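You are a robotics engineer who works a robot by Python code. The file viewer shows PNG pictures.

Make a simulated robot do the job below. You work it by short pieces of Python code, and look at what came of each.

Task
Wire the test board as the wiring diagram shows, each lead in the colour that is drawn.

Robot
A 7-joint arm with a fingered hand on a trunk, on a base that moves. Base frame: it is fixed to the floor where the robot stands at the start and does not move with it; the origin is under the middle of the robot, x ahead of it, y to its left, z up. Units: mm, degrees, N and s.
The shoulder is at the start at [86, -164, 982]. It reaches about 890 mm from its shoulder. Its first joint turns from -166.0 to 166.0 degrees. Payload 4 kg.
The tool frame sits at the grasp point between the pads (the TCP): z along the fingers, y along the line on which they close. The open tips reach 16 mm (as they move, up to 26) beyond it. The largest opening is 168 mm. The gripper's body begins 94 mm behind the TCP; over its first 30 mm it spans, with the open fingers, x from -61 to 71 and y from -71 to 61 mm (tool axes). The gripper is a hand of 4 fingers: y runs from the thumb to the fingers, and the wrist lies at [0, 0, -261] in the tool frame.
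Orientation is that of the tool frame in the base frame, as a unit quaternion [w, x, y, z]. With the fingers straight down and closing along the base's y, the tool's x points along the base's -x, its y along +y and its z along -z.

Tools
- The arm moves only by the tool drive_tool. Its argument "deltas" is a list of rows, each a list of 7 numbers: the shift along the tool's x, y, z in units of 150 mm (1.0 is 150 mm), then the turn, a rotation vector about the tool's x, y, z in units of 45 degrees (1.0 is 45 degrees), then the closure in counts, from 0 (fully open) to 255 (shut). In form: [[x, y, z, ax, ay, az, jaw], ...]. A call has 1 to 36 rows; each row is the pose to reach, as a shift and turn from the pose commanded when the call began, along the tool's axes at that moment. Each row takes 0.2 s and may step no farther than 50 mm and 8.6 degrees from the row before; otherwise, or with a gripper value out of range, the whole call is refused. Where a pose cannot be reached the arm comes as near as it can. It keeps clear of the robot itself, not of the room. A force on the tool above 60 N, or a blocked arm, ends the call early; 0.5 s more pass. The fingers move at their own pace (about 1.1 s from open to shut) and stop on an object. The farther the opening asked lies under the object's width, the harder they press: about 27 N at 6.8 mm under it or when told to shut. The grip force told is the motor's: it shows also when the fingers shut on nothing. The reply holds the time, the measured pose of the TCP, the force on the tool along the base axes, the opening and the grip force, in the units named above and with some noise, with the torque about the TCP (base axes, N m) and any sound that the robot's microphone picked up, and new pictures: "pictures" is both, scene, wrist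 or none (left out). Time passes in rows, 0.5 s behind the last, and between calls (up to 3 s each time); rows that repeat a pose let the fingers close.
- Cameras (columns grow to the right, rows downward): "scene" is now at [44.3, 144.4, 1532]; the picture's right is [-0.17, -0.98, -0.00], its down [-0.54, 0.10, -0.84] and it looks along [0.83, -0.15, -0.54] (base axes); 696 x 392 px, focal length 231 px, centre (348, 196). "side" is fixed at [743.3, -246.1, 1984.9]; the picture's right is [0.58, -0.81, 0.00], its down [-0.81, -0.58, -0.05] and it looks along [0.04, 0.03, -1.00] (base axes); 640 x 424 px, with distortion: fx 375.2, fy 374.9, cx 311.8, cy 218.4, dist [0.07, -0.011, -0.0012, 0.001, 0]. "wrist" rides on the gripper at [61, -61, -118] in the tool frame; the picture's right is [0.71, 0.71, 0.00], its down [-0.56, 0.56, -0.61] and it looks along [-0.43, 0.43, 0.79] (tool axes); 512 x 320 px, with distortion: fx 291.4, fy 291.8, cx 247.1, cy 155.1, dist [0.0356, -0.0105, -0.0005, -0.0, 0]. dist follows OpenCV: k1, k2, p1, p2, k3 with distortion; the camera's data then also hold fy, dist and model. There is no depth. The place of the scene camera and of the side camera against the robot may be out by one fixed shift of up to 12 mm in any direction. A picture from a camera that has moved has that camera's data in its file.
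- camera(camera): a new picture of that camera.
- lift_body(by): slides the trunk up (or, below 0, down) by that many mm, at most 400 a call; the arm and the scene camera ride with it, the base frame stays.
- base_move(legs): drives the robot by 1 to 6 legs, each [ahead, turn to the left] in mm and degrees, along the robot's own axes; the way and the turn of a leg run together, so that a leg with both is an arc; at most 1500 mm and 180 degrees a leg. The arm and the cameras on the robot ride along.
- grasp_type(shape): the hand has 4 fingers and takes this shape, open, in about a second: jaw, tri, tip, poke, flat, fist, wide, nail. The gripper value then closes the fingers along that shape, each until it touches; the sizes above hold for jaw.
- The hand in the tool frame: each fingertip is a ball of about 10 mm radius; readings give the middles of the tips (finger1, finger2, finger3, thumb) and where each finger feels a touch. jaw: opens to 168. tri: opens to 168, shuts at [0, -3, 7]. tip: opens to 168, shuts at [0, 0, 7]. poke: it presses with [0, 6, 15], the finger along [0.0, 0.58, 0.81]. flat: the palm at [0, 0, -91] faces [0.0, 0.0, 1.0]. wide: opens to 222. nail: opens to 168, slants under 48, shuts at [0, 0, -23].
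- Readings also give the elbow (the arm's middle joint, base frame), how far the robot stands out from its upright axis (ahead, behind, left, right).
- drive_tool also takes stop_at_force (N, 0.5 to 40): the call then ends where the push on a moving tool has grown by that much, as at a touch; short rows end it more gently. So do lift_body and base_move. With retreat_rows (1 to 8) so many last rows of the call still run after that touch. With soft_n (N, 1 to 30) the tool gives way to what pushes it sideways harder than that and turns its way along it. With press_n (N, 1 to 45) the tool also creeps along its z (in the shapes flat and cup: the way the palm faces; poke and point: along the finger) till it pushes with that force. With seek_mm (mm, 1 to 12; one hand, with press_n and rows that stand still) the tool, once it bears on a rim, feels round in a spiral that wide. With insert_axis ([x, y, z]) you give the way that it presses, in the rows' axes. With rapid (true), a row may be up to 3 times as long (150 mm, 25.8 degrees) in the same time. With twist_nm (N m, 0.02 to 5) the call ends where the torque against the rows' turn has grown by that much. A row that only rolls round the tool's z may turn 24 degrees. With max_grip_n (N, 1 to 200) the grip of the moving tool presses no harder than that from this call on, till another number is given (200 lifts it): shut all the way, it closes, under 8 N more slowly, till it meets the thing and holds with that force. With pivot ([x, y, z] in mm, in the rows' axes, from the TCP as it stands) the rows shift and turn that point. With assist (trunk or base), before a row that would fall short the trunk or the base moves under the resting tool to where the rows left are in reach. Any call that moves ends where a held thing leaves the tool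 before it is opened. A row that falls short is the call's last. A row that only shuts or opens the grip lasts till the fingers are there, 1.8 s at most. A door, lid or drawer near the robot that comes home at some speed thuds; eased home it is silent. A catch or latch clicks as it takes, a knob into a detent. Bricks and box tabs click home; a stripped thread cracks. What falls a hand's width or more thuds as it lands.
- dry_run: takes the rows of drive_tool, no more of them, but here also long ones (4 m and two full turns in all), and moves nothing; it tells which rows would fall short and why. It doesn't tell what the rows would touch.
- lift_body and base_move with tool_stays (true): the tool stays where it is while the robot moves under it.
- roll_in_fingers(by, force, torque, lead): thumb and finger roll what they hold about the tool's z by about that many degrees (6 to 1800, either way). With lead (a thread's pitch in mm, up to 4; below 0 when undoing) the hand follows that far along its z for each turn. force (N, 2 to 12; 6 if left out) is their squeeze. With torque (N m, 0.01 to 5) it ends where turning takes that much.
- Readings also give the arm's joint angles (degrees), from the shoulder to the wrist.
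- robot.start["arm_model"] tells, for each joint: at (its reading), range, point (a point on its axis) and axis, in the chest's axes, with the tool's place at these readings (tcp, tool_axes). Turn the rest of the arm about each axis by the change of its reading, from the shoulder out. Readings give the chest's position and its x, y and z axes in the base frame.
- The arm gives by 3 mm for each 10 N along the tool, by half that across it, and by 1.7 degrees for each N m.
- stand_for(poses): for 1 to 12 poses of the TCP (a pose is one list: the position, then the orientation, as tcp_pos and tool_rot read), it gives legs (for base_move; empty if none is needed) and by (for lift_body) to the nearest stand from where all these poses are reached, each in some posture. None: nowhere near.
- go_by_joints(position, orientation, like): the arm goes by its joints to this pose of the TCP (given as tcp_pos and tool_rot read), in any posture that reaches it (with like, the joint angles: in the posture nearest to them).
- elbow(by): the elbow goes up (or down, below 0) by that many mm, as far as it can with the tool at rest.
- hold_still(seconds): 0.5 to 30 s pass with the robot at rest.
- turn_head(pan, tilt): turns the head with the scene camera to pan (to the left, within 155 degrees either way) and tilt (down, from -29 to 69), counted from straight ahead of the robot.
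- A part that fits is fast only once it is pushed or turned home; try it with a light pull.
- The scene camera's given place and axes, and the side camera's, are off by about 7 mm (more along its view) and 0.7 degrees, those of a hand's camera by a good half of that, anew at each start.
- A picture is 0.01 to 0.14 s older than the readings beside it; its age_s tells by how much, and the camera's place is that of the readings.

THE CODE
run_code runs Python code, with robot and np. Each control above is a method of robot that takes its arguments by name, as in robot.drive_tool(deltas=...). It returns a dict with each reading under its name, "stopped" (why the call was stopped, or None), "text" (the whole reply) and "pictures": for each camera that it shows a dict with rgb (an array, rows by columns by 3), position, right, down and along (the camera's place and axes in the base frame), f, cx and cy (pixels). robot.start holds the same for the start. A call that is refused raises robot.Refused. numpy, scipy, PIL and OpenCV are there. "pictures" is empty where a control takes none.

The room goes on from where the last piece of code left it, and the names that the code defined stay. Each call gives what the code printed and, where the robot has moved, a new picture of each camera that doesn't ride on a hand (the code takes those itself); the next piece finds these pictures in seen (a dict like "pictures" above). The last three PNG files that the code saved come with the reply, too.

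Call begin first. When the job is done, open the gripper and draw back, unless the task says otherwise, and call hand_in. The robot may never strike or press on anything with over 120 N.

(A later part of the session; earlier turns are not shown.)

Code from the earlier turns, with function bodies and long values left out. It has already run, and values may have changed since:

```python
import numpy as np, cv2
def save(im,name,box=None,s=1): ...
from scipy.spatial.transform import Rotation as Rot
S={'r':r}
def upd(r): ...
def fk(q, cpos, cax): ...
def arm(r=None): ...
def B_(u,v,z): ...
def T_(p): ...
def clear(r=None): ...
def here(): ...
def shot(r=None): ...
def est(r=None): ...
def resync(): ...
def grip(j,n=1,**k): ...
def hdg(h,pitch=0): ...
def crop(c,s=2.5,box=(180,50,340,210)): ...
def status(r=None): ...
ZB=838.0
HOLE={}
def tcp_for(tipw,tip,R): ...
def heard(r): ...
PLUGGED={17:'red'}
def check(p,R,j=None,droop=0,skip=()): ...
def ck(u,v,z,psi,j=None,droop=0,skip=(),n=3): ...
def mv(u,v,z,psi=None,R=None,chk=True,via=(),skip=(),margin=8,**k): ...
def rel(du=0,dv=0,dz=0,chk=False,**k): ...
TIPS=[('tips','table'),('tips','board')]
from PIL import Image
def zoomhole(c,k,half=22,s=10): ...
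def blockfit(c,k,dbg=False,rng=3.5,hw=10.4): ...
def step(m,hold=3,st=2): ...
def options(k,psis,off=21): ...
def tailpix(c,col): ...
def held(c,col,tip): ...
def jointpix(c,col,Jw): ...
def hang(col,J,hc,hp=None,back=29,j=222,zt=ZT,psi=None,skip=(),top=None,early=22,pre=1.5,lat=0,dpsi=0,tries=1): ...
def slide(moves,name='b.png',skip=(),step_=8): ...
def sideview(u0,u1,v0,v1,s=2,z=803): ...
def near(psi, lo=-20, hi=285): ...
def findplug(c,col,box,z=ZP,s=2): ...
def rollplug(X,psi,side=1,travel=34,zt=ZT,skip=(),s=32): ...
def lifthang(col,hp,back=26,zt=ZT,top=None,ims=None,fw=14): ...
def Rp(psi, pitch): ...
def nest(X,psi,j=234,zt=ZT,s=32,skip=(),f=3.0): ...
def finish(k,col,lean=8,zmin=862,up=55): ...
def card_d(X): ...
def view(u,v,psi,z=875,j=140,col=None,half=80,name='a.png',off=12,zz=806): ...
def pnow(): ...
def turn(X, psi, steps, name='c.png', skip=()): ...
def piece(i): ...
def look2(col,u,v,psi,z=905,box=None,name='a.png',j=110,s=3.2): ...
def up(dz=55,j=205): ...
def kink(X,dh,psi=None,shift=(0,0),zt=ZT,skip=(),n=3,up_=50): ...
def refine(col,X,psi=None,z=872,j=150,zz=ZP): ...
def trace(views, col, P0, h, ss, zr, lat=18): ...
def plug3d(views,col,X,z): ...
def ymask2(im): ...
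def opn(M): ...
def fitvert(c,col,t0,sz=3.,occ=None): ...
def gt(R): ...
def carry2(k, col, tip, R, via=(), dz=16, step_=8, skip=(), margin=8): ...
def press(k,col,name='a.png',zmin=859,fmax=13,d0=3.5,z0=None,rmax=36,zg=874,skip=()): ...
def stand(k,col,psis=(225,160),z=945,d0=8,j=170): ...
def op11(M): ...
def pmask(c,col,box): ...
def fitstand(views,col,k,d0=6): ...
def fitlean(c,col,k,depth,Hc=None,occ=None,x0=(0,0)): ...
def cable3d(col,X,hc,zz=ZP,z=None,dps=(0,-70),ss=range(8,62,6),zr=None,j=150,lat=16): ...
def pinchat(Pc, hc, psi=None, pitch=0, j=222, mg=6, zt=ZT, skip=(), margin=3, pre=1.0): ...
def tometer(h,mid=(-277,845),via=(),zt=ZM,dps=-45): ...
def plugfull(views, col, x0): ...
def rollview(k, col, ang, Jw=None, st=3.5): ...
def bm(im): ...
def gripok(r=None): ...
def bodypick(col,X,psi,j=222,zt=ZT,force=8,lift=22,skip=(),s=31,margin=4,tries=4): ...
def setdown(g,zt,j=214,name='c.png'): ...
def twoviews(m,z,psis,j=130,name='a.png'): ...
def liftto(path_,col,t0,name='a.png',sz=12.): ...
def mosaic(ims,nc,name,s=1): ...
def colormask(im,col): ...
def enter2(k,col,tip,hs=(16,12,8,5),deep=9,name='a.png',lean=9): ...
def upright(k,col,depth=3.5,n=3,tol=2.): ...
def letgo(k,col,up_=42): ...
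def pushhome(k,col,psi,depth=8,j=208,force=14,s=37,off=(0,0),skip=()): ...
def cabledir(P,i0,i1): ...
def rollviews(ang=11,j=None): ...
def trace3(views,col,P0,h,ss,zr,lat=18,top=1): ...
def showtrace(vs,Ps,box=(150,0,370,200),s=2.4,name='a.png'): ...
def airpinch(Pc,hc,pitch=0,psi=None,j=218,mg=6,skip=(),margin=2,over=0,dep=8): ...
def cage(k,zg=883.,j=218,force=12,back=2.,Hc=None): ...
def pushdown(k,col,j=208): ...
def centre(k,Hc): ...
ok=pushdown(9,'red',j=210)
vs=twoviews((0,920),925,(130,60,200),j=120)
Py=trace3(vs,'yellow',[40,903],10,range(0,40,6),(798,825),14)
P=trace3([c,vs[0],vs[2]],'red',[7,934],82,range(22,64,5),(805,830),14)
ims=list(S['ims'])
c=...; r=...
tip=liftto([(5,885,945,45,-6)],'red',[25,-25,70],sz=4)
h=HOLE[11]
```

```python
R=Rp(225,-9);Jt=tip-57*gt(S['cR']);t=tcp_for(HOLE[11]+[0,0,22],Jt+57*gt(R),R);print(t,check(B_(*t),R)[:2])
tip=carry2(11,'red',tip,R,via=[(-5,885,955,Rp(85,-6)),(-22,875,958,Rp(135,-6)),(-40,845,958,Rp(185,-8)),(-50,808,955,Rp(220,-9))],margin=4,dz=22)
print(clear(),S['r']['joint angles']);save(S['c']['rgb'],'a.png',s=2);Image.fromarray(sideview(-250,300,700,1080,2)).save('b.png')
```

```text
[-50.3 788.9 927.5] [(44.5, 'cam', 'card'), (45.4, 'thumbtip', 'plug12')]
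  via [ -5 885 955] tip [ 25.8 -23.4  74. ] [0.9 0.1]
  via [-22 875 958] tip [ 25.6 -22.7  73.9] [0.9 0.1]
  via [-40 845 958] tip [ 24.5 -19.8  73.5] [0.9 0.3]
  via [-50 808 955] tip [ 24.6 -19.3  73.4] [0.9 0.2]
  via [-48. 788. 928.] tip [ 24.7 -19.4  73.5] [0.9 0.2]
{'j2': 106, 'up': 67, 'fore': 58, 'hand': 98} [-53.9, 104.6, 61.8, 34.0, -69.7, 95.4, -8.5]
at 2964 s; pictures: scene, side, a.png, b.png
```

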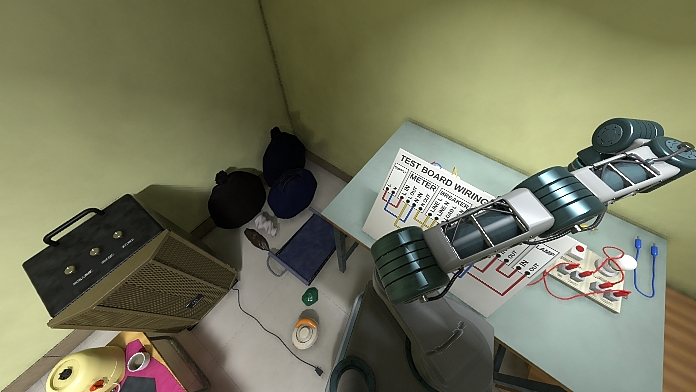

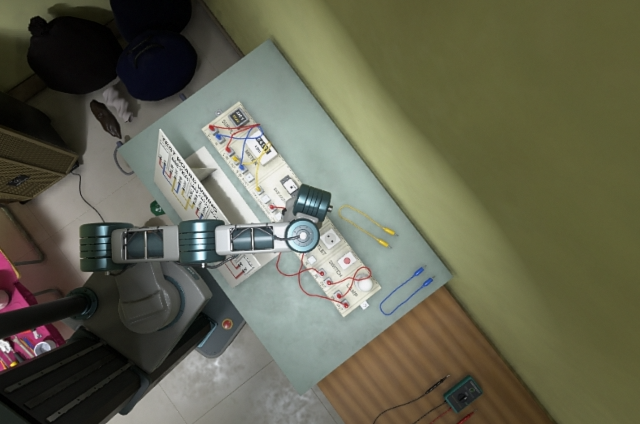

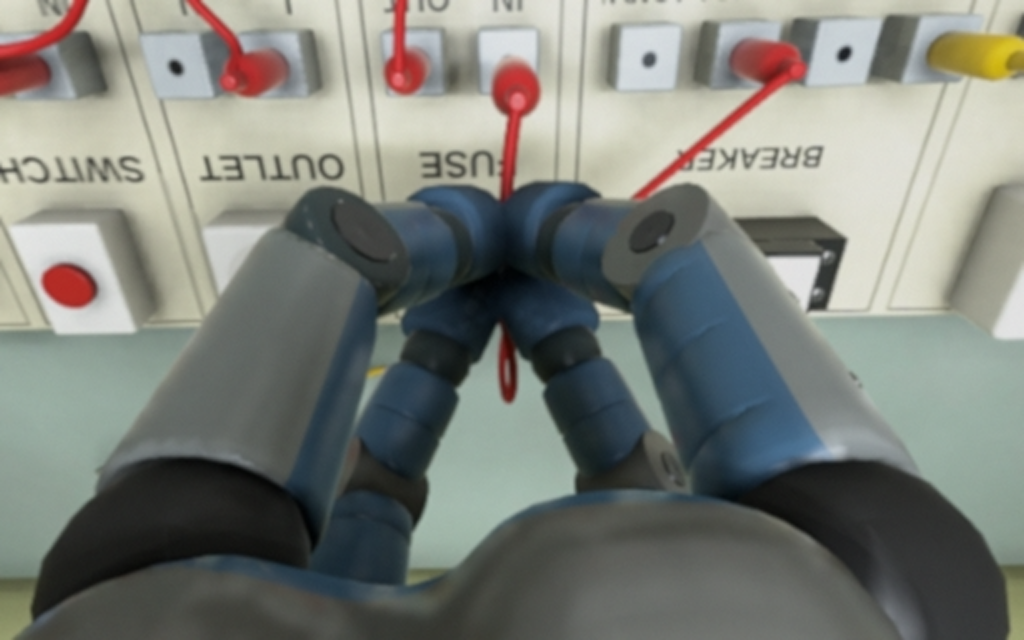

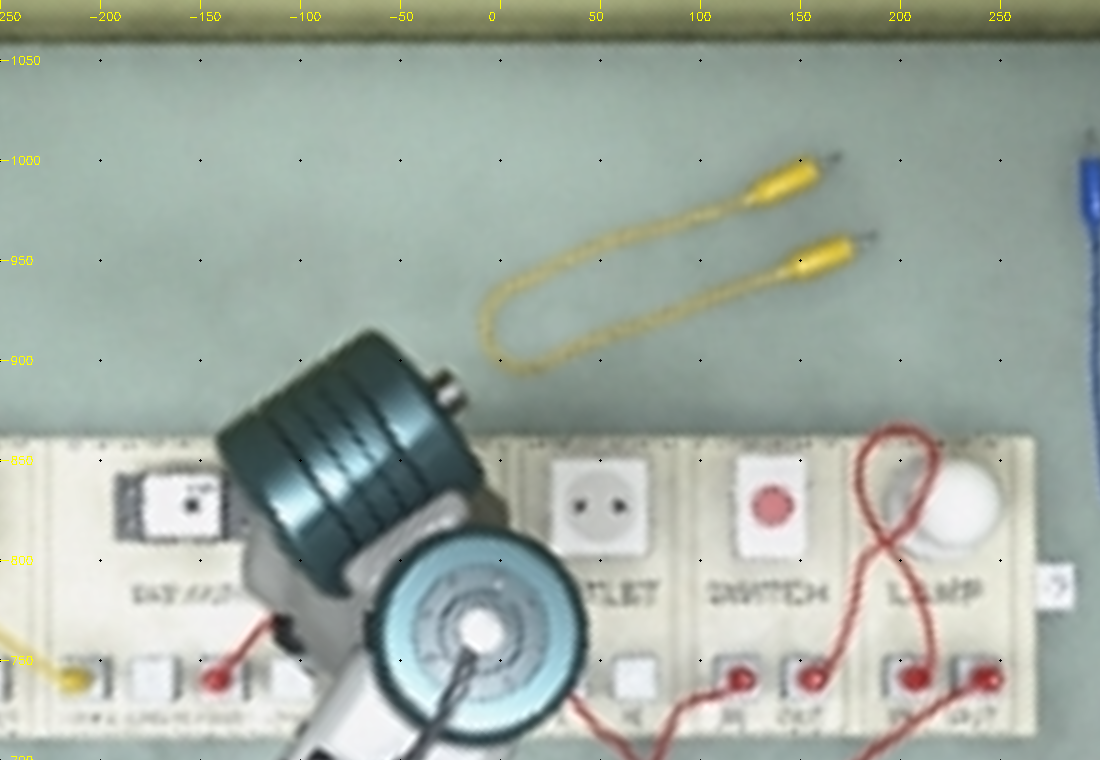

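```python
p=here().copy();R=S['cR'].copy()
mv(*(p+[0,0,20]),step=6)
r=upd(robot.elbow(by=70));print(r['stopped'],est(),clear(),r['joint angles']);print(np.round(T_(arm()[0])))
resync();r=mv(*p,R=R,step=6,hold=5,pictures='wrist');print(est(),clear(),r['joint angles'],held(shot(r),'red',tip))
```

```text
None [-47.2 787.9 949.8] {'j2': 101, 'up': 86, 'fore': 79, 'hand': 94} [-51.6, 102.5, 56.9, 38.8, -68.5, 95.4, -9.9]
[[-103.  331.  922.]
 [-257.  392. 1002.]
 [-257.  392. 1082.]
 [-124.  590. 1195.]
 [  -5.  768. 1210.]
 [ -48.  830. 1207.]
 [ -48.  818. 1138.]
 [ -48.  788.  950.]]
[-49.5 787.8 927.6] {'j2': 108, 'up': 67, 'fore': 58, 'hand': 98} [-54.4, 104.9, 61.9, 33.9, -70.1, 95.4, -8.4] (np.True_, array([ 24.6, -19.6,  73.5]), (0.9012688398361206, 0.181795135140419))
at 2967 s; pictures: scene, side
```

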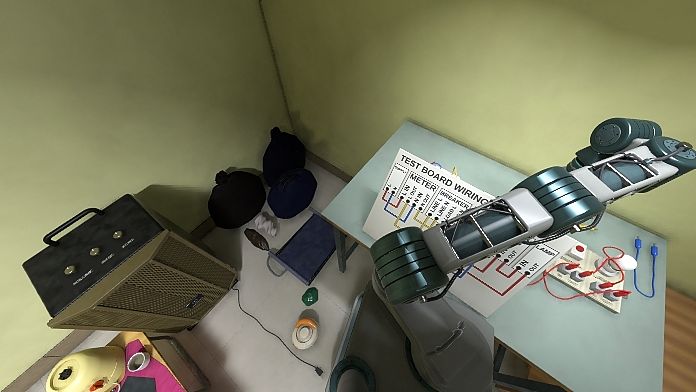

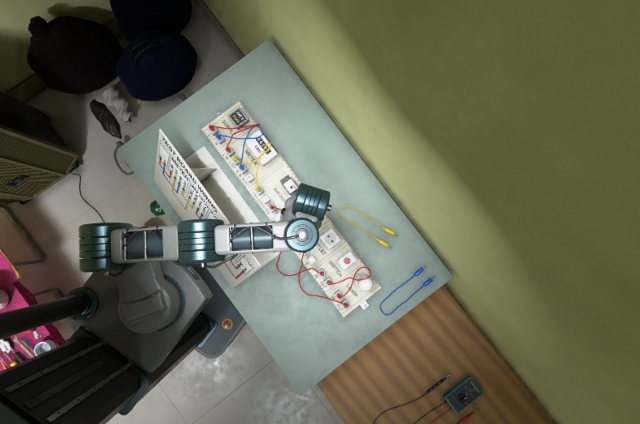

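```python
from scipy.optimize import least_squares
def fkq(q):
    r=S['r'];return fk(q,np.array(r['chest position']),r['chest axes'])
def ikq(p,R,q0,fix={}):
    def f(q):
        P_,R_=fkq(q)[:2];return np.r_[P_[7]-p,200*Rot.from_matrix(R.T@R_).as_rotvec(),[q[i]-v for i,v in fix.items()],.01*(q-q0)]
    s=least_squares(f,np.array(q0,float));return s.x,np.abs(s.fun[:6]).max()
def clearq(q):
    r=dict(S['r']);r['joint angles']=q;return clear(r)
q0=np.array(S['r']['joint angles']);pw=B_(-48,815,955)
for pt in (-9,0,4):
    R_=Rp(225,pt);qa,e=ikq(pw,R_,q0,{0:-50});print(pt,'now',np.round(qa),round(e,1))
    for j1 in (-40,-25,-10):
        q,e=ikq(pw,R_,np.array([j1,j1*-1+40,35,80,0,65,-60.]),{0:j1});dev=[(np.round(T_(fkq(qa+(q-qa)*s)[0][7]-pw)).tolist()) for s in (.25,.5,.75)];print('   ',np.round(q),round(e,1),clearq(q),dev)
```

```text
-9 now [-50.  98.  57.  37. -50.  96. -26.] 0.0
    [-40.  78.  40.  67.  20.  81. -86.] 0.0 {'j2': 75, 'up': 116, 'fore': 130, 'hand': 120} [[-14.0, 15.0, 1.0], [-17.0, 22.0, 0.0], [-12.0, 18.0, -1.0]]
    [-25.  63.  29.  85.  12.  74. -77.] 0.0 {'j2': 46, 'up': 114, 'fore': 151, 'hand': 120} [[-19.0, 20.0, 4.0], [-25.0, 28.0, 5.0], [-19.0, 23.0, 2.0]]
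    [-10.  45.  21.  96.   8.  71. -70.] 0.0 {'j2': 25, 'up': 101, 'fore': 160, 'hand': 120} [[-25.0, 27.0, 7.0], [-34.0, 38.0, 9.0], [-25.0, 30.0, 5.0]]
0 now [-50. 103.  61.  29. -87.  90.   6.] 0.0
    [-40.  83.  30.  83.  -0.  67. -71.] 0.0 {'j2': 75, 'up': 142, 'fore': 139, 'hand': 104} [[-28.0, 23.0, 10.0], [-37.0, 37.0, 12.0], [-26.0, 32.0, 7.0]]
    [-25.  67.  21.  97.  -0.  63. -70.] 0.0 {'j2': 46, 'up': 122, 'fore': 149, 'hand': 104} [[-35.0, 30.0, 14.0], [-46.0, 47.0, 18.0], [-33.0, 40.0, 12.0]]
    [-10.  48.  13. 107.  -0.  60. -66.] 0.0 {'j2': 25, 'up': 101, 'fore': 153, 'hand': 104} [[-42.0, 38.0, 19.0], [-56.0, 58.0, 25.0], [-42.0, 48.0, 16.0]]
4 now [ -50.  104.   64.   23. -101.   88.   19.] 0.0
    [-40.  85.  26.  89.  -4.  62. -69.] 0.0 {'j2': 75, 'up': 149, 'fore': 137, 'hand': 96} [[-37.0, 28.0, 16.0], [-48.0, 48.0, 21.0], [-34.0, 43.0, 14.0]]
    [-25.  69.  17. 102.  -3.  58. -69.] 0.0 {'j2': 46, 'up': 122, 'fore': 144, 'hand': 96} [[-43.0, 35.0, 21.0], [-57.0, 58.0, 29.0], [-41.0, 51.0, 19.0]]
    [-10.  50.  10. 112.  -3.  55. -66.] 0.0 {'j2': 25, 'up': 101, 'fore': 147, 'hand': 96} [[-50.0, 43.0, 27.0], [-68.0, 70.0, 36.0], [-50.0, 60.0, 24.0]]
at 2967 s; pictures: none, as the robot has not moved
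```

```python
def quat(R): q=Rot.from_matrix(R).as_quat();return [float(q[3]),*map(float,q[:3])]
def repost(like):
    p_,R_=S['cp'].copy(),S['cR'].copy()
    r=upd(robot.go_by_joints(position=[float(x) for x in p_],orientation=quat(R_),like=[float(x) for x in like]));resync()
    print(r['stopped'],est(),clear(),r['joint angles'],r['trunk travel left (down, up)']);return r
r=mv(-48,815,955,R=Rp(225,-9),step=8,hold=1)
repost([-28,66,31,82,13,75,-79])
r=mv(*p,R=R,step=6,hold=6,pictures='wrist',margin=4);ok,tip,q=held(shot(r),'red',tip);print(est(),clear(),r['joint angles'],ok,tip,q)
save(shot()['rgb'],'a.png',s=2)
```

```text
Traceback (most recent call last):
  File "code371", line 7, in <module>
    repost([-28,66,31,82,13,75,-79])
    ~~~~~~^^^^^^^^^^^^^^^^^^^^^^^^^^
  File "code371", line 4, in repost
    r=upd(robot.go_by_joints(position=[float(x) for x in p_],orientation=quat(R_),like=[float(x) for x in like]));resync()
          ~~~~~~~~~~~~~~~~~~^^^^^^^^^^^^^^^^^^^^^^^^^^^^^^^^^^^^^^^^^^^^^^^^^^^^^^^^^^^^^^^^^^^^^^^^^^^^^^^^^^^^
Refused: it found no way there; nothing moved
at 2969 s; pictures: scene, side
```

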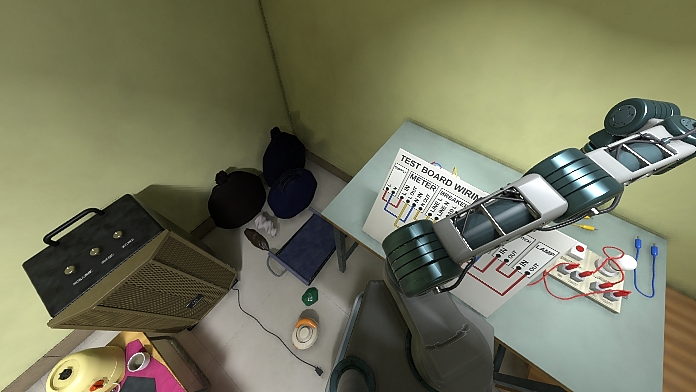

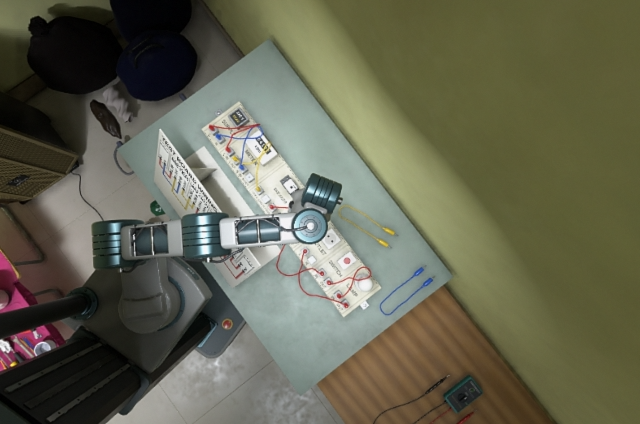

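```python
print(S['r']['joint angles'],clear())
try: repost([-40,78,40,67,20,81,-86])
except robot.Refused as e: print(e)
```

```text
[-44.1, 93.2, 55.8, 39.7, -64.5, 95.4, -12.6] {'j2': 84, 'up': 79, 'fore': 83, 'hand': 120}
it found no way there; nothing moved
at 2969 s; pictures: scene, side
```

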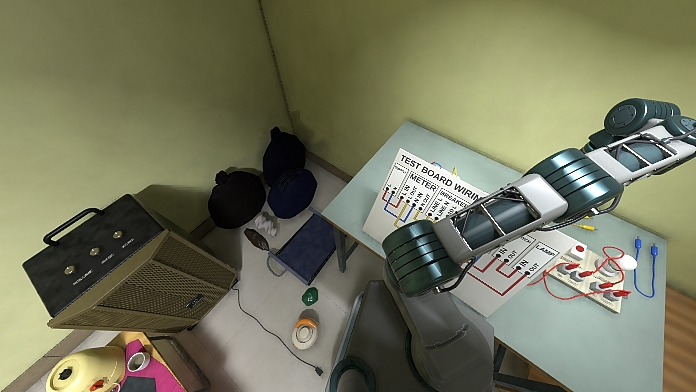

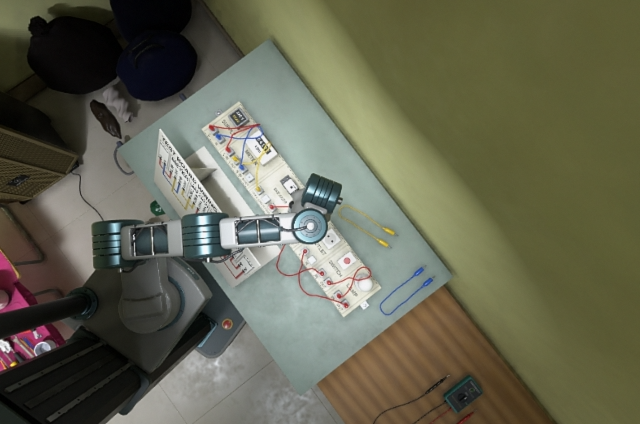

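```python
for ps,pt in [(205,-12),(192,-14),(192,-6),(192,3)]:
    r=mv(-48,820,955,R=Rp(ps,pt),step=6,ang=3,hold=1);print(ps,pt,r['joint angles'],clear())
r=upd(robot.elbow(by=50));resync();print(r['stopped'],est(),clear(),r['joint angles'],r['trunk travel left (down, up)'])
```

```text
205 -12 [-38.2, 87.1, 51.6, 47.8, -52.0, 93.3, -5.0] {'j2': 71, 'up': 86, 'fore': 98, 'hand': 129}
192 -14 [-32.4, 81.8, 46.6, 57.4, -44.6, 89.9, 0.1] {'j2': 60, 'up': 93, 'fore': 113, 'hand': 130}
192 -6 [-50.3, 99.9, 54.3, 41.9, -46.8, 90.1, 2.1] {'j2': 98, 'up': 94, 'fore': 89, 'hand': 120}
192 3 [-69.0, 116.8, 64.2, 22.6, -50.3, 90.4, 7.4] {'j2': 143, 'up': 78, 'fore': 61, 'hand': 104}
None [-49.6 820.8 953. ] {'j2': 143, 'up': 78, 'fore': 61, 'hand': 104} [-68.9, 116.7, 64.2, 22.7, -50.3, 90.4, 7.3] [-565.0, 25.0]
at 2976 s; pictures: scene, side
```

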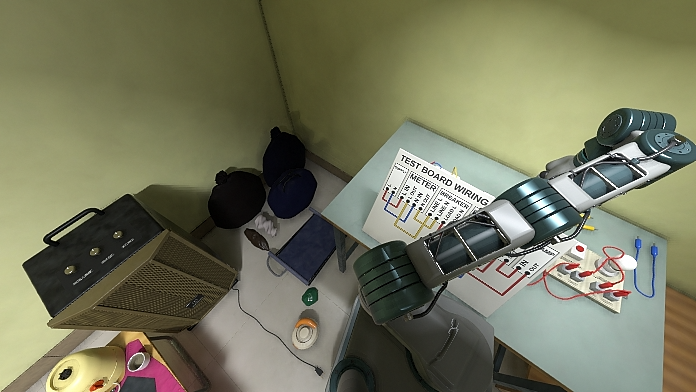

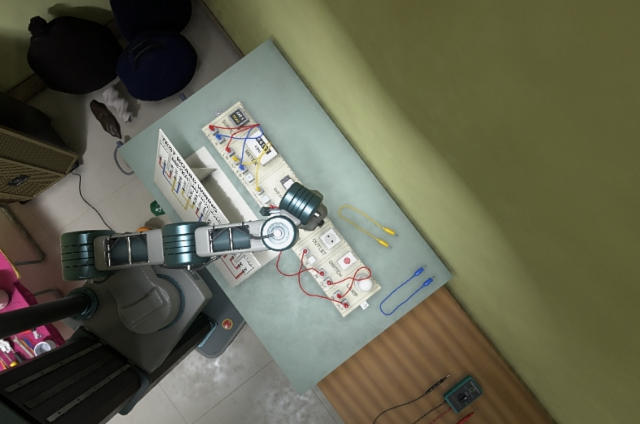

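```python
for ps,pt in [(192,-10),(170,-12),(155,-12)]:
    r=mv(-48,822,955,R=Rp(ps,pt),step=6,ang=3,hold=1);print(ps,pt,r['joint angles'],clear())
r=upd(robot.elbow(by=50));resync();print(r['stopped'],est(),clear(),r['joint angles'],r['trunk travel left (down, up)'])
```

```text
192 -10 [-41.8, 91.6, 50.2, 49.6, -45.3, 89.9, 0.5] {'j2': 78, 'up': 95, 'fore': 100, 'hand': 126}
170 -12 [-33.1, 84.6, 41.7, 64.9, -38.8, 83.0, 14.0] {'j2': 60, 'up': 107, 'fore': 124, 'hand': 123}
155 -12 [-31.5, 84.0, 37.8, 71.4, -36.4, 78.5, 24.6] {'j2': 57, 'up': 114, 'fore': 131, 'hand': 118}
None [-49.2 821.4 955.9] {'j2': 21, 'up': 97, 'fore': 154, 'hand': 117} [-6.3, 53.1, 21.4, 96.8, -22.5, 69.5, 15.6] [-565.0, 25.0]
at 2982 s; pictures: scene, side
```

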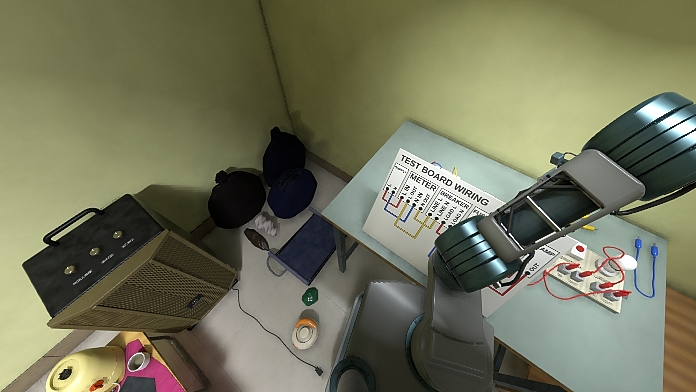

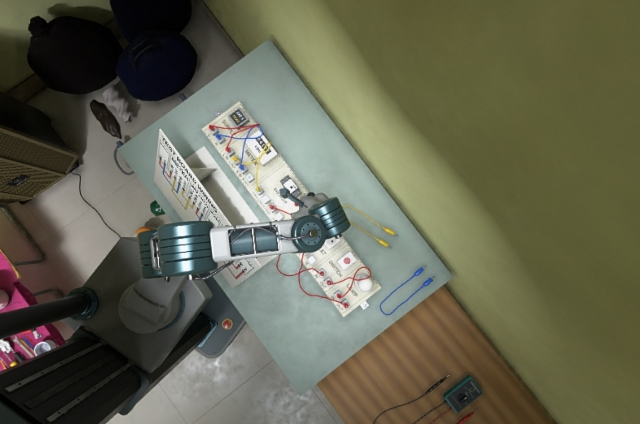

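```python
r=upd(robot.lift_body(by=22,tool_stays=True));resync();print(r['stopped'],est(),clear(),r['joint angles'])
for w in [(-48,820,955,190,-9),(-49,810,950,225,-9)]:
    r=mv(*w[:3],R=Rp(*w[3:]),step=6,ang=4,hold=1);print(r['joint angles'],clear())
r=mv(*p,R=R,step=6,hold=6,pictures='wrist',margin=4);ok,tip,q=held(shot(r),'red',tip);print(est(),clear(),r['joint angles'],ok,tip,q)
save(shot()['rgb'],'a.png',s=2)
```

```text
None [-48.3 821.9 955.5] {'j2': 30, 'up': 106, 'fore': 163, 'hand': 119} [-6.3, 52.7, 23.1, 98.9, -19.6, 66.0, 12.9]
[-5.6, 44.9, 21.9, 99.5, -5.2, 67.3, -27.5] {'j2': 30, 'up': 106, 'fore': 169, 'hand': 121}
[-3.0, 35.9, 19.3, 104.5, 5.7, 64.7, -65.5] {'j2': 27, 'up': 103, 'fore': 168, 'hand': 114}
[-47.3 788.5 928.7] {'j2': 28, 'up': 104, 'fore': 148, 'hand': 97} [-3.8, 38.2, 18.2, 111.2, 5.2, 59.0, -66.2] True [ 25.1 -19.1  73.5] (0.9031339883804321, 0.18462195992469788)
at 2991 s; pictures: scene, side, a.png
```

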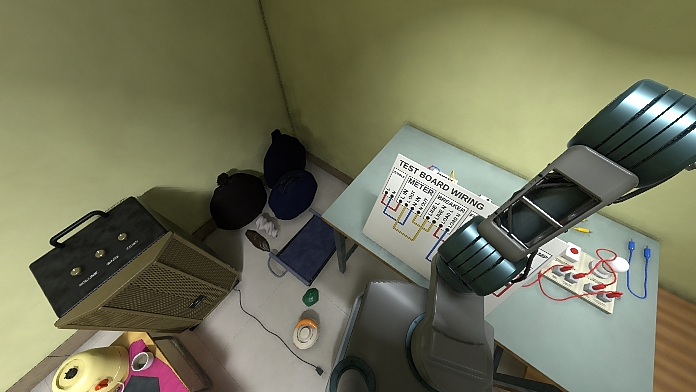

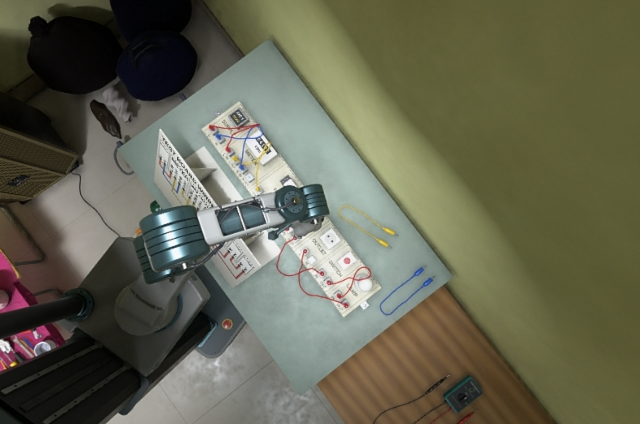

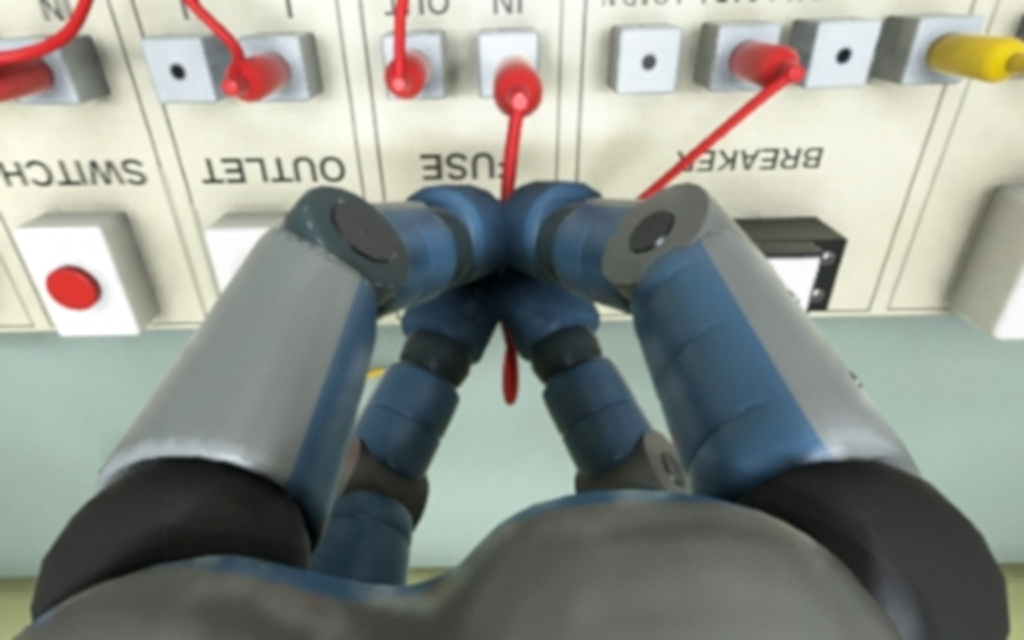

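```python
tip=enter2(11,'red',tip,hs=(17,12,8,5),deep=10,lean=8)
```

```text
h 23.0 err [ 2.1 -2.7] tip [ 25.1 -19.1]
  h 17.2 err [-0.   0.2] tip [ 25.1 -19. ]
  h 12.8 err [0.7 1. ] tip [ 25.1 -19. ]
  h 10.7 err [-0.7 -0.5] tip [ 25.1 -19. ]
  h 8.0 err [-0.5  0.1] tip [ 25.1 -19.1]
  h 4.9 err [0.9 0.6] tip [ 25.2 -19.1]
  h 5.0 err [ 0.  -0.8] tip [ 25.1 -19.1]
  h 5.0 err [ 0.2 -0.8] tip [ 25.2 -19.1]
  h -10.8 err [-0.7 -1.2] tip [ 24.7 -17.7]
at [-46.1 796.8 895.9] F [ 0.  -0.3 -0.1]
at 3003 s; pictures: scene, side, a.png
```

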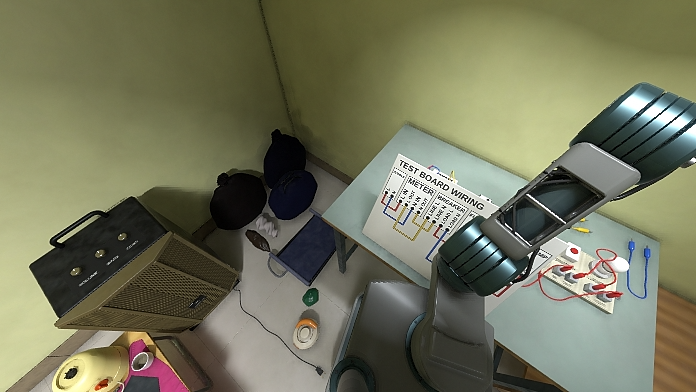

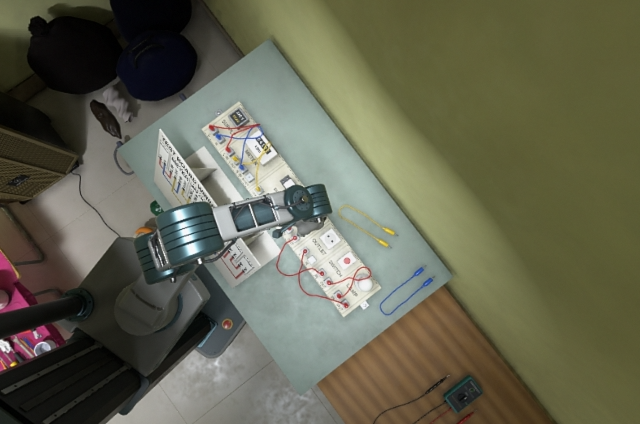

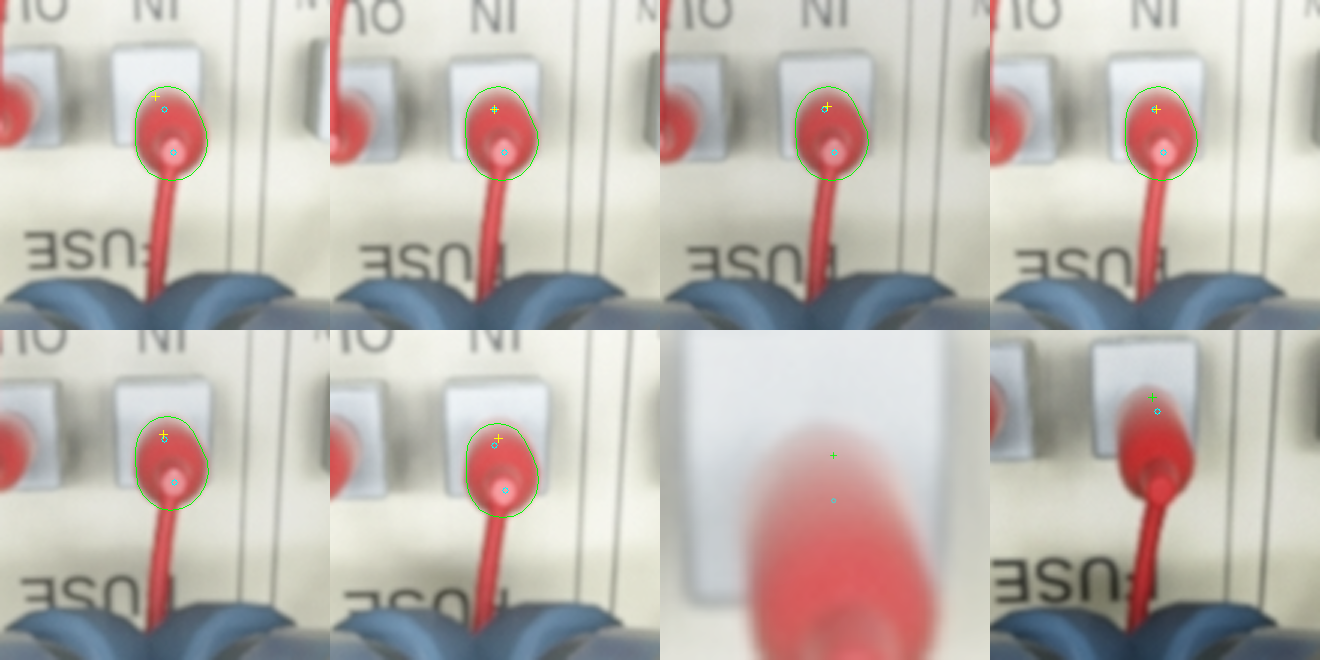

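```python
fw=T_(hdg(pnow()+45));c=step(fw*4,2);p0=here().copy();R0=S['cR'].copy()
c=rollview(11,'red',24,Jw=here()+fw*30+[0,0,-6]);print(clear(),S['r']['joint angles'])
ims=[cv2.resize(zoomhole(c,11),(440,440)),crop(c,3,(160,0,306,146))]
r=mv(*p0,R=R0,step=4,ang=3.5,hold=2,pictures='wrist',margin=3);ims.append(crop(shot(r),3,(180,0,326,146)))
mosaic(ims,3,'a.png');print(clear(),S['r']['joint angles'])
```

```text
{'j2': 37, 'up': 107, 'fore': 120, 'hand': 109} [-12.6, 27.9, 27.7, 112.7, 33.9, 44.8, -64.2]
{'j2': 31, 'up': 106, 'fore': 132, 'hand': 107} [-5.8, 40.5, 23.8, 110.8, 5.1, 53.6, -66.4]
at 3008 s; pictures: scene, side, a.png
```

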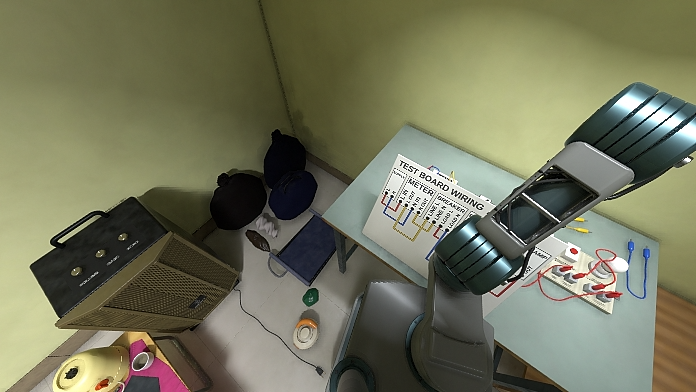

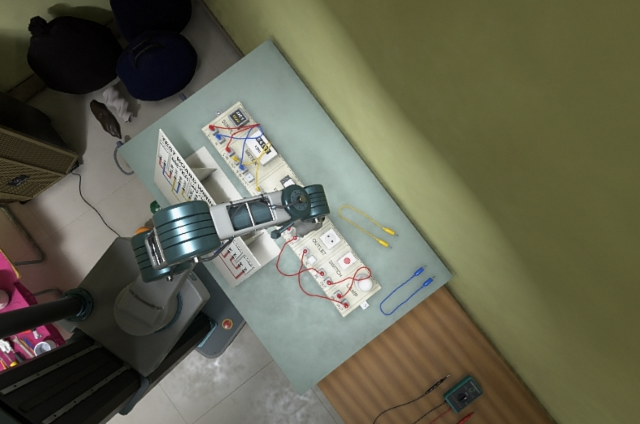

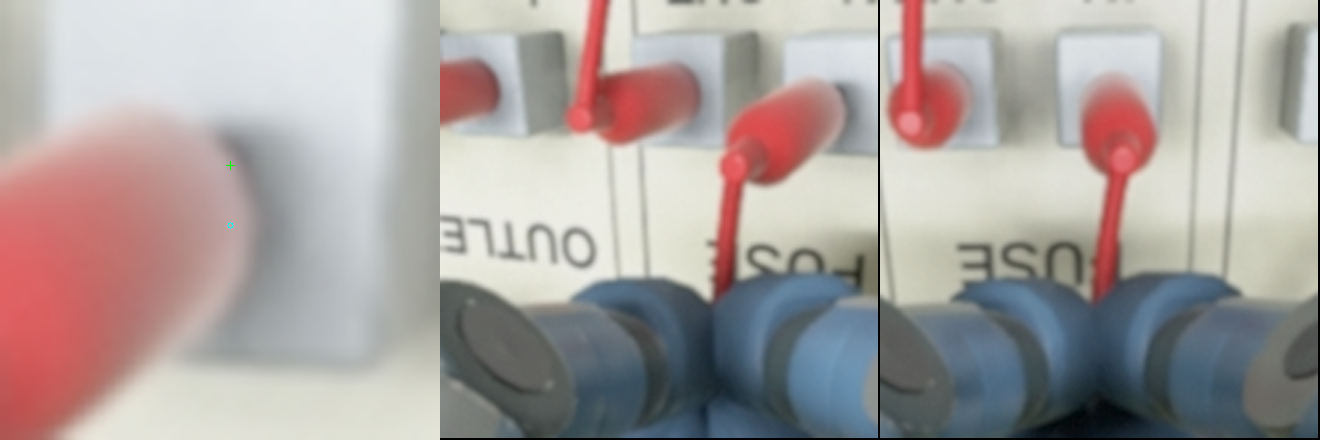

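```python
def cage(k,zg=883.,j=218,force=12,back=2.,Hc=None,pitch=0):
    p0=here().copy();fw=T_(hdg(pnow()+45));h=np.r_[(HOLE[k][:2] if Hc is None else Hc),0]-back*fw+np.r_[(here()-est())[:2],0];R0=S['cR'].copy();R1=Rp(pnow(),pitch);rv=Rot.from_matrix(R0.T@R1).as_rotvec()
    print(check(B_(h[0],h[1],zg),R1,j)[:2],check(B_(h[0],h[1],p0[2]),R1,j)[:2])
    rows=[];far=np.hypot(*(h-p0)[:2])>32
    for f,g,jj in [(0,0,j)]+([(.25,0,j),(.55,0,j),(.83,.1,j)] if far else [(.35,0,j),(.75,.1,j)])+[(1,.55,j),(1,1,j),(1,1,j)]+[(1,1,255)]*5:
        p=np.r_[p0[:2]+(h[:2]-p0[:2])*f,p0[2]+(zg-p0[2])*g];rows.append([*map(float,R0.T@(B_(*p)-B_(*p0))/150),*map(float,np.degrees(rv*f)/45),jj])
    r=upd(robot.drive_tool(deltas=rows,max_grip_n=force,pictures='wrist'));S['j']=255
    if r['stopped']: print(r['stopped']);resync()
    else: S['cp']=B_(*p);S['cR']=R1
    status();print(heard(r));return shot(r)
c=step(fw*4+[0,0,1.5],3);ov=upright(11,'red');Hc=blockfit(shot(),11)[0];print(est(),HOLE[11],Hc,pnow())
c=cage(11,Hc=(Hc+HOLE[11][:2])/2,pitch=-5,back=2.5);mosaic([cv2.resize(ov,(480,480)),crop(c,2,(130,0,370,240))],2,'a.png')
```

```text
lean [[0.6, 1.4]]
[-46.  789.  895.9] [-51.7 745.6 838. ] [-50.9 745.6] 224.64511684880142
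[(6.3, 'thumbtip', 'plug12'), (16.0, 'cam', 'card')] [(9.4, 'cam', 'card'), (9.8, 'thumbtip', 'plug12')]
at [-52.9 747.5 883.3] gap 10.3 grip 8.4 F [0.1 0.3 0.5] tips [[18, 0, 6], [0, 11, 6], [-10, 0, 8], [1, -16, 6]] touch [[11.0, -2.8, 5.5], None, None, [3.5, -8.6, 5.3]] 
[]
at 3013 s; pictures: scene, side, a.png
```

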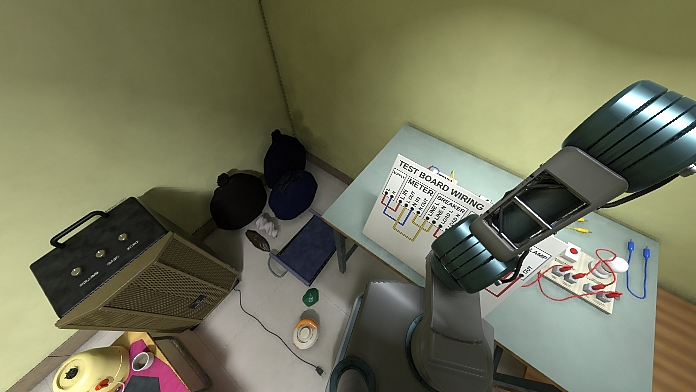

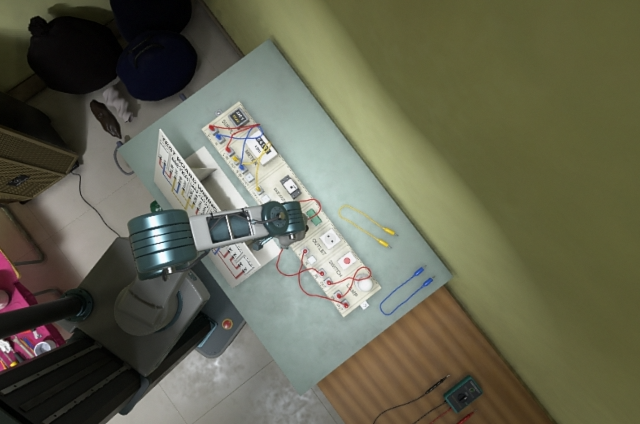

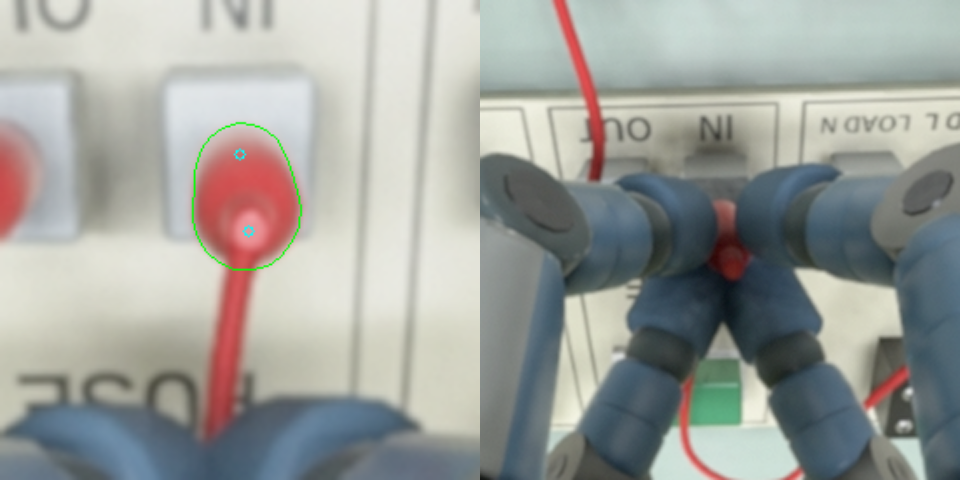

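```python
r=rel(*(-fw*4.5),step=2,hold=2);status()
c=cage(11,Hc=(Hc+HOLE[11][:2])/2+np.array([.8,0]),pitch=-5,back=-1,j=222);save(crop(c,3,(130,0,370,240)),'a.png')
```

```text
at [-52.6 751.7 882.2] gap 10.4 grip 11.1 F [ 0.1 -0.7  0.5] tips [[16, 0, 7], [0, 11, 6], [-9, 0, 8], [0, -14, 5]] touch [[11.7, -1.7, 4.9], [0.9, 4.0, 8.4], [-3.0, -2.4, 8.3], [3.2, -9.1, 4.3]] 
[(5.1, 'f3tip', 'plug12'), (13.8, 'cam', 'card')] [(5.1, 'f3tip', 'plug12'), (13.8, 'cam', 'card')]
at [-50.4 744.6 882.3] gap 5.7 grip 11.1 F [-0.1  0.1  0. ] tips [[15, 0, 7], [0, 15, 7], [-11, 0, 8], [0, -10, 7]] touch [[8.8, 1.0, 6.4], [1.3, 7.8, 7.8], [-5.3, 0.0, 7.0], [-0.2, -5.0, 6.0]] 
[]
at 3018 s; pictures: scene, side, a.png
```

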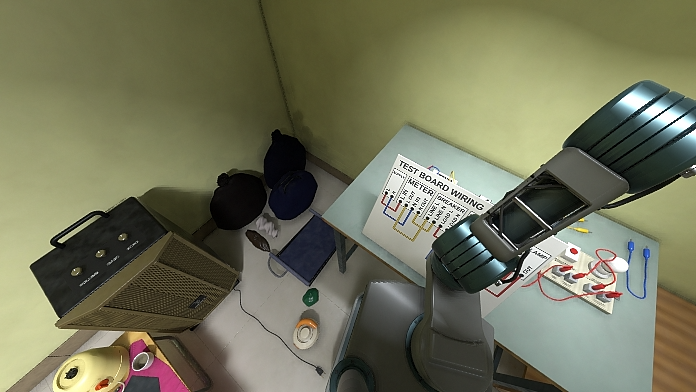

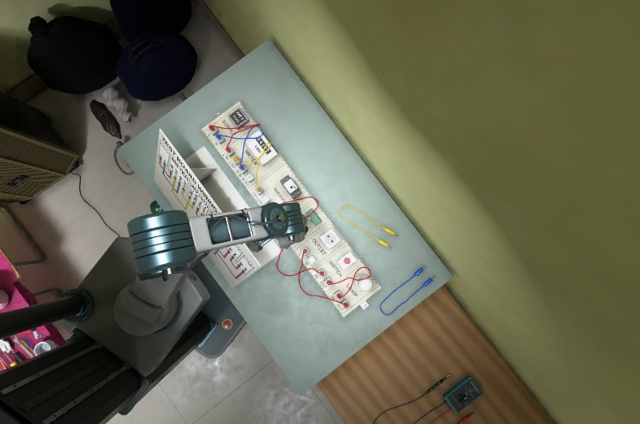

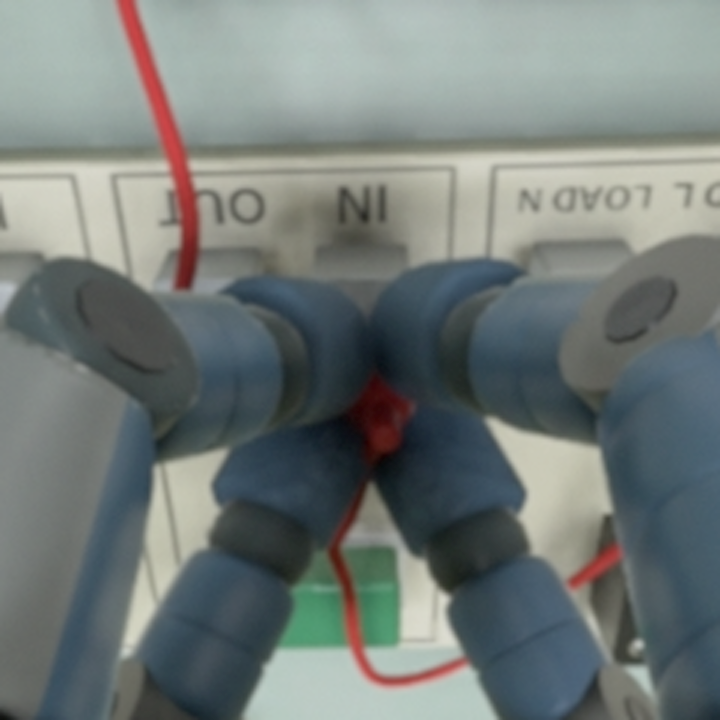

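```python
def pushdown(k,col,j=210,out=((0,0,60),),null=True):
    snap=False;log=[];ims=[crop(shot(),2.5,(170,40,330,200))];wig=0;F=np.zeros(3)
    for i in range(18):
        c_=np.clip(F[:2]*.25,-.6,.6)*(np.abs(F[:2])>.9)*null
        r=rel(c_[0],c_[1],-2,hold=3,step=2.5);F=T_(r['mean force']);hd=heard(r);log.append('z%.0f F%.0f,%.0f,%.1f%s'%(est()[2],*F,' SNAP' if hd else ''))
        snap=snap or any('snap' in x for x in hd)
        if (snap and F[2]>13) or F[2]>20 or est()[2]<ZB+19: break
        if not snap and F[2]>11 and wig<2:
            wig+=1
            for m in ([1.2,0],[-1.2,1.2],[-1.2,-1.2],[1.2,-1.2],[0,1.2]):
                r=rel(*m,hold=0,step=2);snap=snap or any('snap' in x for x in heard(r))
            log.append('wiggle z%.0f F%.0f%s'%(est()[2],T_(r['force'])[2],' SNAP' if snap else ''))
    print(' | '.join(log));ims.append(crop(shot(),2.5,(170,40,330,200)));mosaic(ims,2,'c.png')
    for i in range(5):
        if F[2]<3: break
        r=rel(dz=min(6,F[2]*.35),step=2,hold=2);F=T_(r['mean force'])
    if not snap: status();return False
    r=grip(j,3,max_grip_n=200)
    for m in out: r=rel(*m,step=5,hold=1,stop_at_force=3);resync()
    PLUGGED[k]=col;print('up at',est(),r['stopped'])
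    return snap
grip(255,2,max_grip_n=14);rel(.7,1.5,0,hold=2);status()
ok=pushdown(11,'red',j=214,out=((0,0,32),(0,35,25)));print(ok,clear())
if ok:
    r=mv(-50,785,950,280,j=170,step=15,margin=4)
    x=stand(11,'red',(285,335),z=950,d0=14);print(x,clear(),S['r']['joint angles'])
```

```text
at [-49.5 745.2 882.3] gap 5.8 grip 14.2 F [-1.  -0.8  0.9] tips [[15, 0, 7], [0, 15, 7], [-11, 0, 8], [0, -12, 6]] touch [[7.6, 1.5, 6.9], [2.9, 8.3, 8.7], [-5.4, -0.1, 6.5], [0.2, -5.3, 5.2]] 
z882 F-1,-1,2.3 | z880 F-1,-1,3.9 | z878 F-1,-1,2.4 | z878 F0,-1,3.4 | z875 F-0,-0,7.0 | z875 F0,-0,9.3 | z874 F-0,0,11.5 | wiggle z871 F6 SNAP | z870 F-0,-0,8.2 | z869 F0,-1,11.0 | z869 F1,-2,16.3
up at [-47.5 781.9 928.6] None
True {'j2': 31, 'up': 107, 'fore': 138, 'hand': 82}
socket 11 lean at top u,v; depth; shift [ 0.6  3.3 14.7  0.3  0.9] 12.9
[ 0.6  3.3 14.7  0.3  0.9] {'j2': 22, 'up': 98, 'fore': 120, 'hand': 31} [5.9, 27.7, -4.3, 134.5, 0.0, 50.0, -171.7]
at 3043 s; pictures: scene, side, c.png, b.png
```

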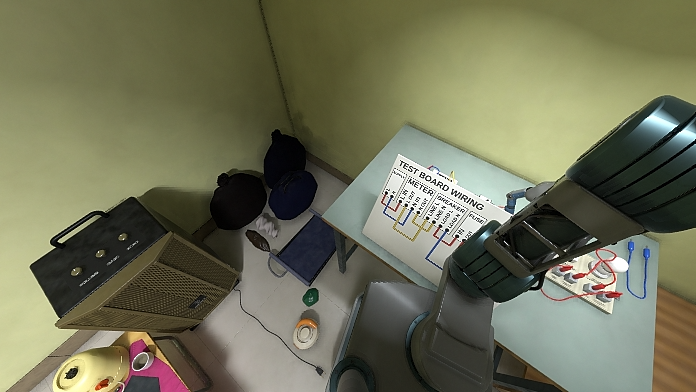

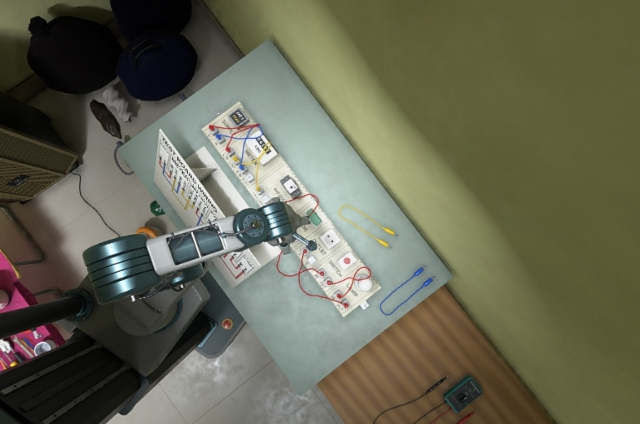

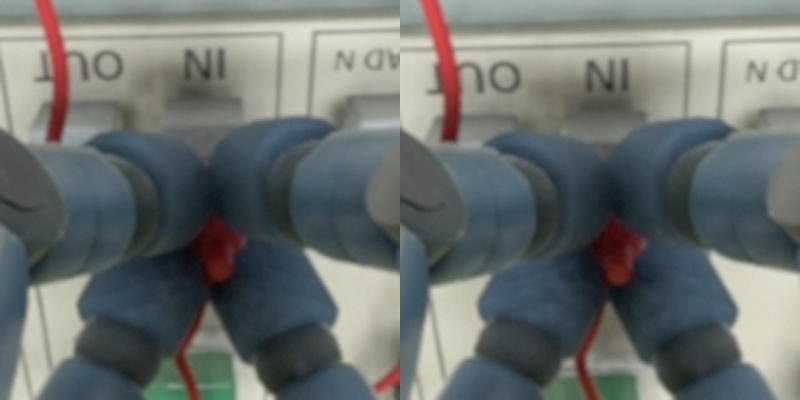

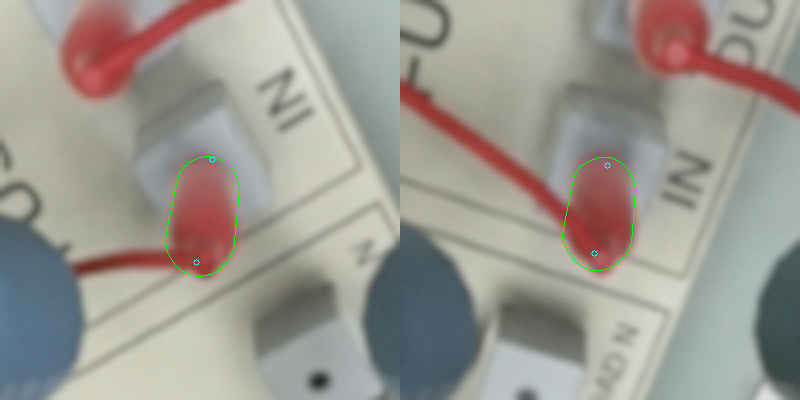

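```python
r=mv(-30,800,975,290,j=130,step=25);r=mv(60,890,975,250,step=25);print(clear(),r['joint angles'])
r=mv(150,945,930,248,step=25,hold=2,pictures='wrist');print(clear(),r['joint angles'],r['trunk travel left (down, up)'])
L=findplug(shot(r),'yellow',(90,260,900,1040));print(L)
X=refine('yellow',min(L,key=lambda x:x[1]),248);print(clear(),S['r']['joint angles'])
save(S['c']['rgb'],'a.png',s=2)
```

```text
!! err 5.1 0.3 at [ 55.3 888.4 973.6] F [ 0.5 -0.   0.2]
{'j2': 20, 'up': 93, 'fore': 184, 'hand': 187} [11.2, 29.8, 27.9, 86.2, 0.4, 66.2, -94.1]
  !! err 5.1 0.3 at [145.5 942.9 928.7] F [ 0.3  0.2 -0.2]
{'j2': 20, 'up': 66, 'fore': 138, 'hand': 271} [23.3, 21.1, 48.8, 60.2, -0.1, 71.4, -95.4] [-587.0, 3.0]
[array([141.9, 997.3,  27. ]), array([161. , 959.6,  22.8])]
plug [162.6 958.9  22.9] q 0.98 from z 872
{'j2': 21, 'up': 49, 'fore': 111, 'hand': 285} [23.8, 21.6, 57.5, 56.0, -0.1, 66.9, -96.3]
at 3050 s; pictures: scene, side, a.png
```

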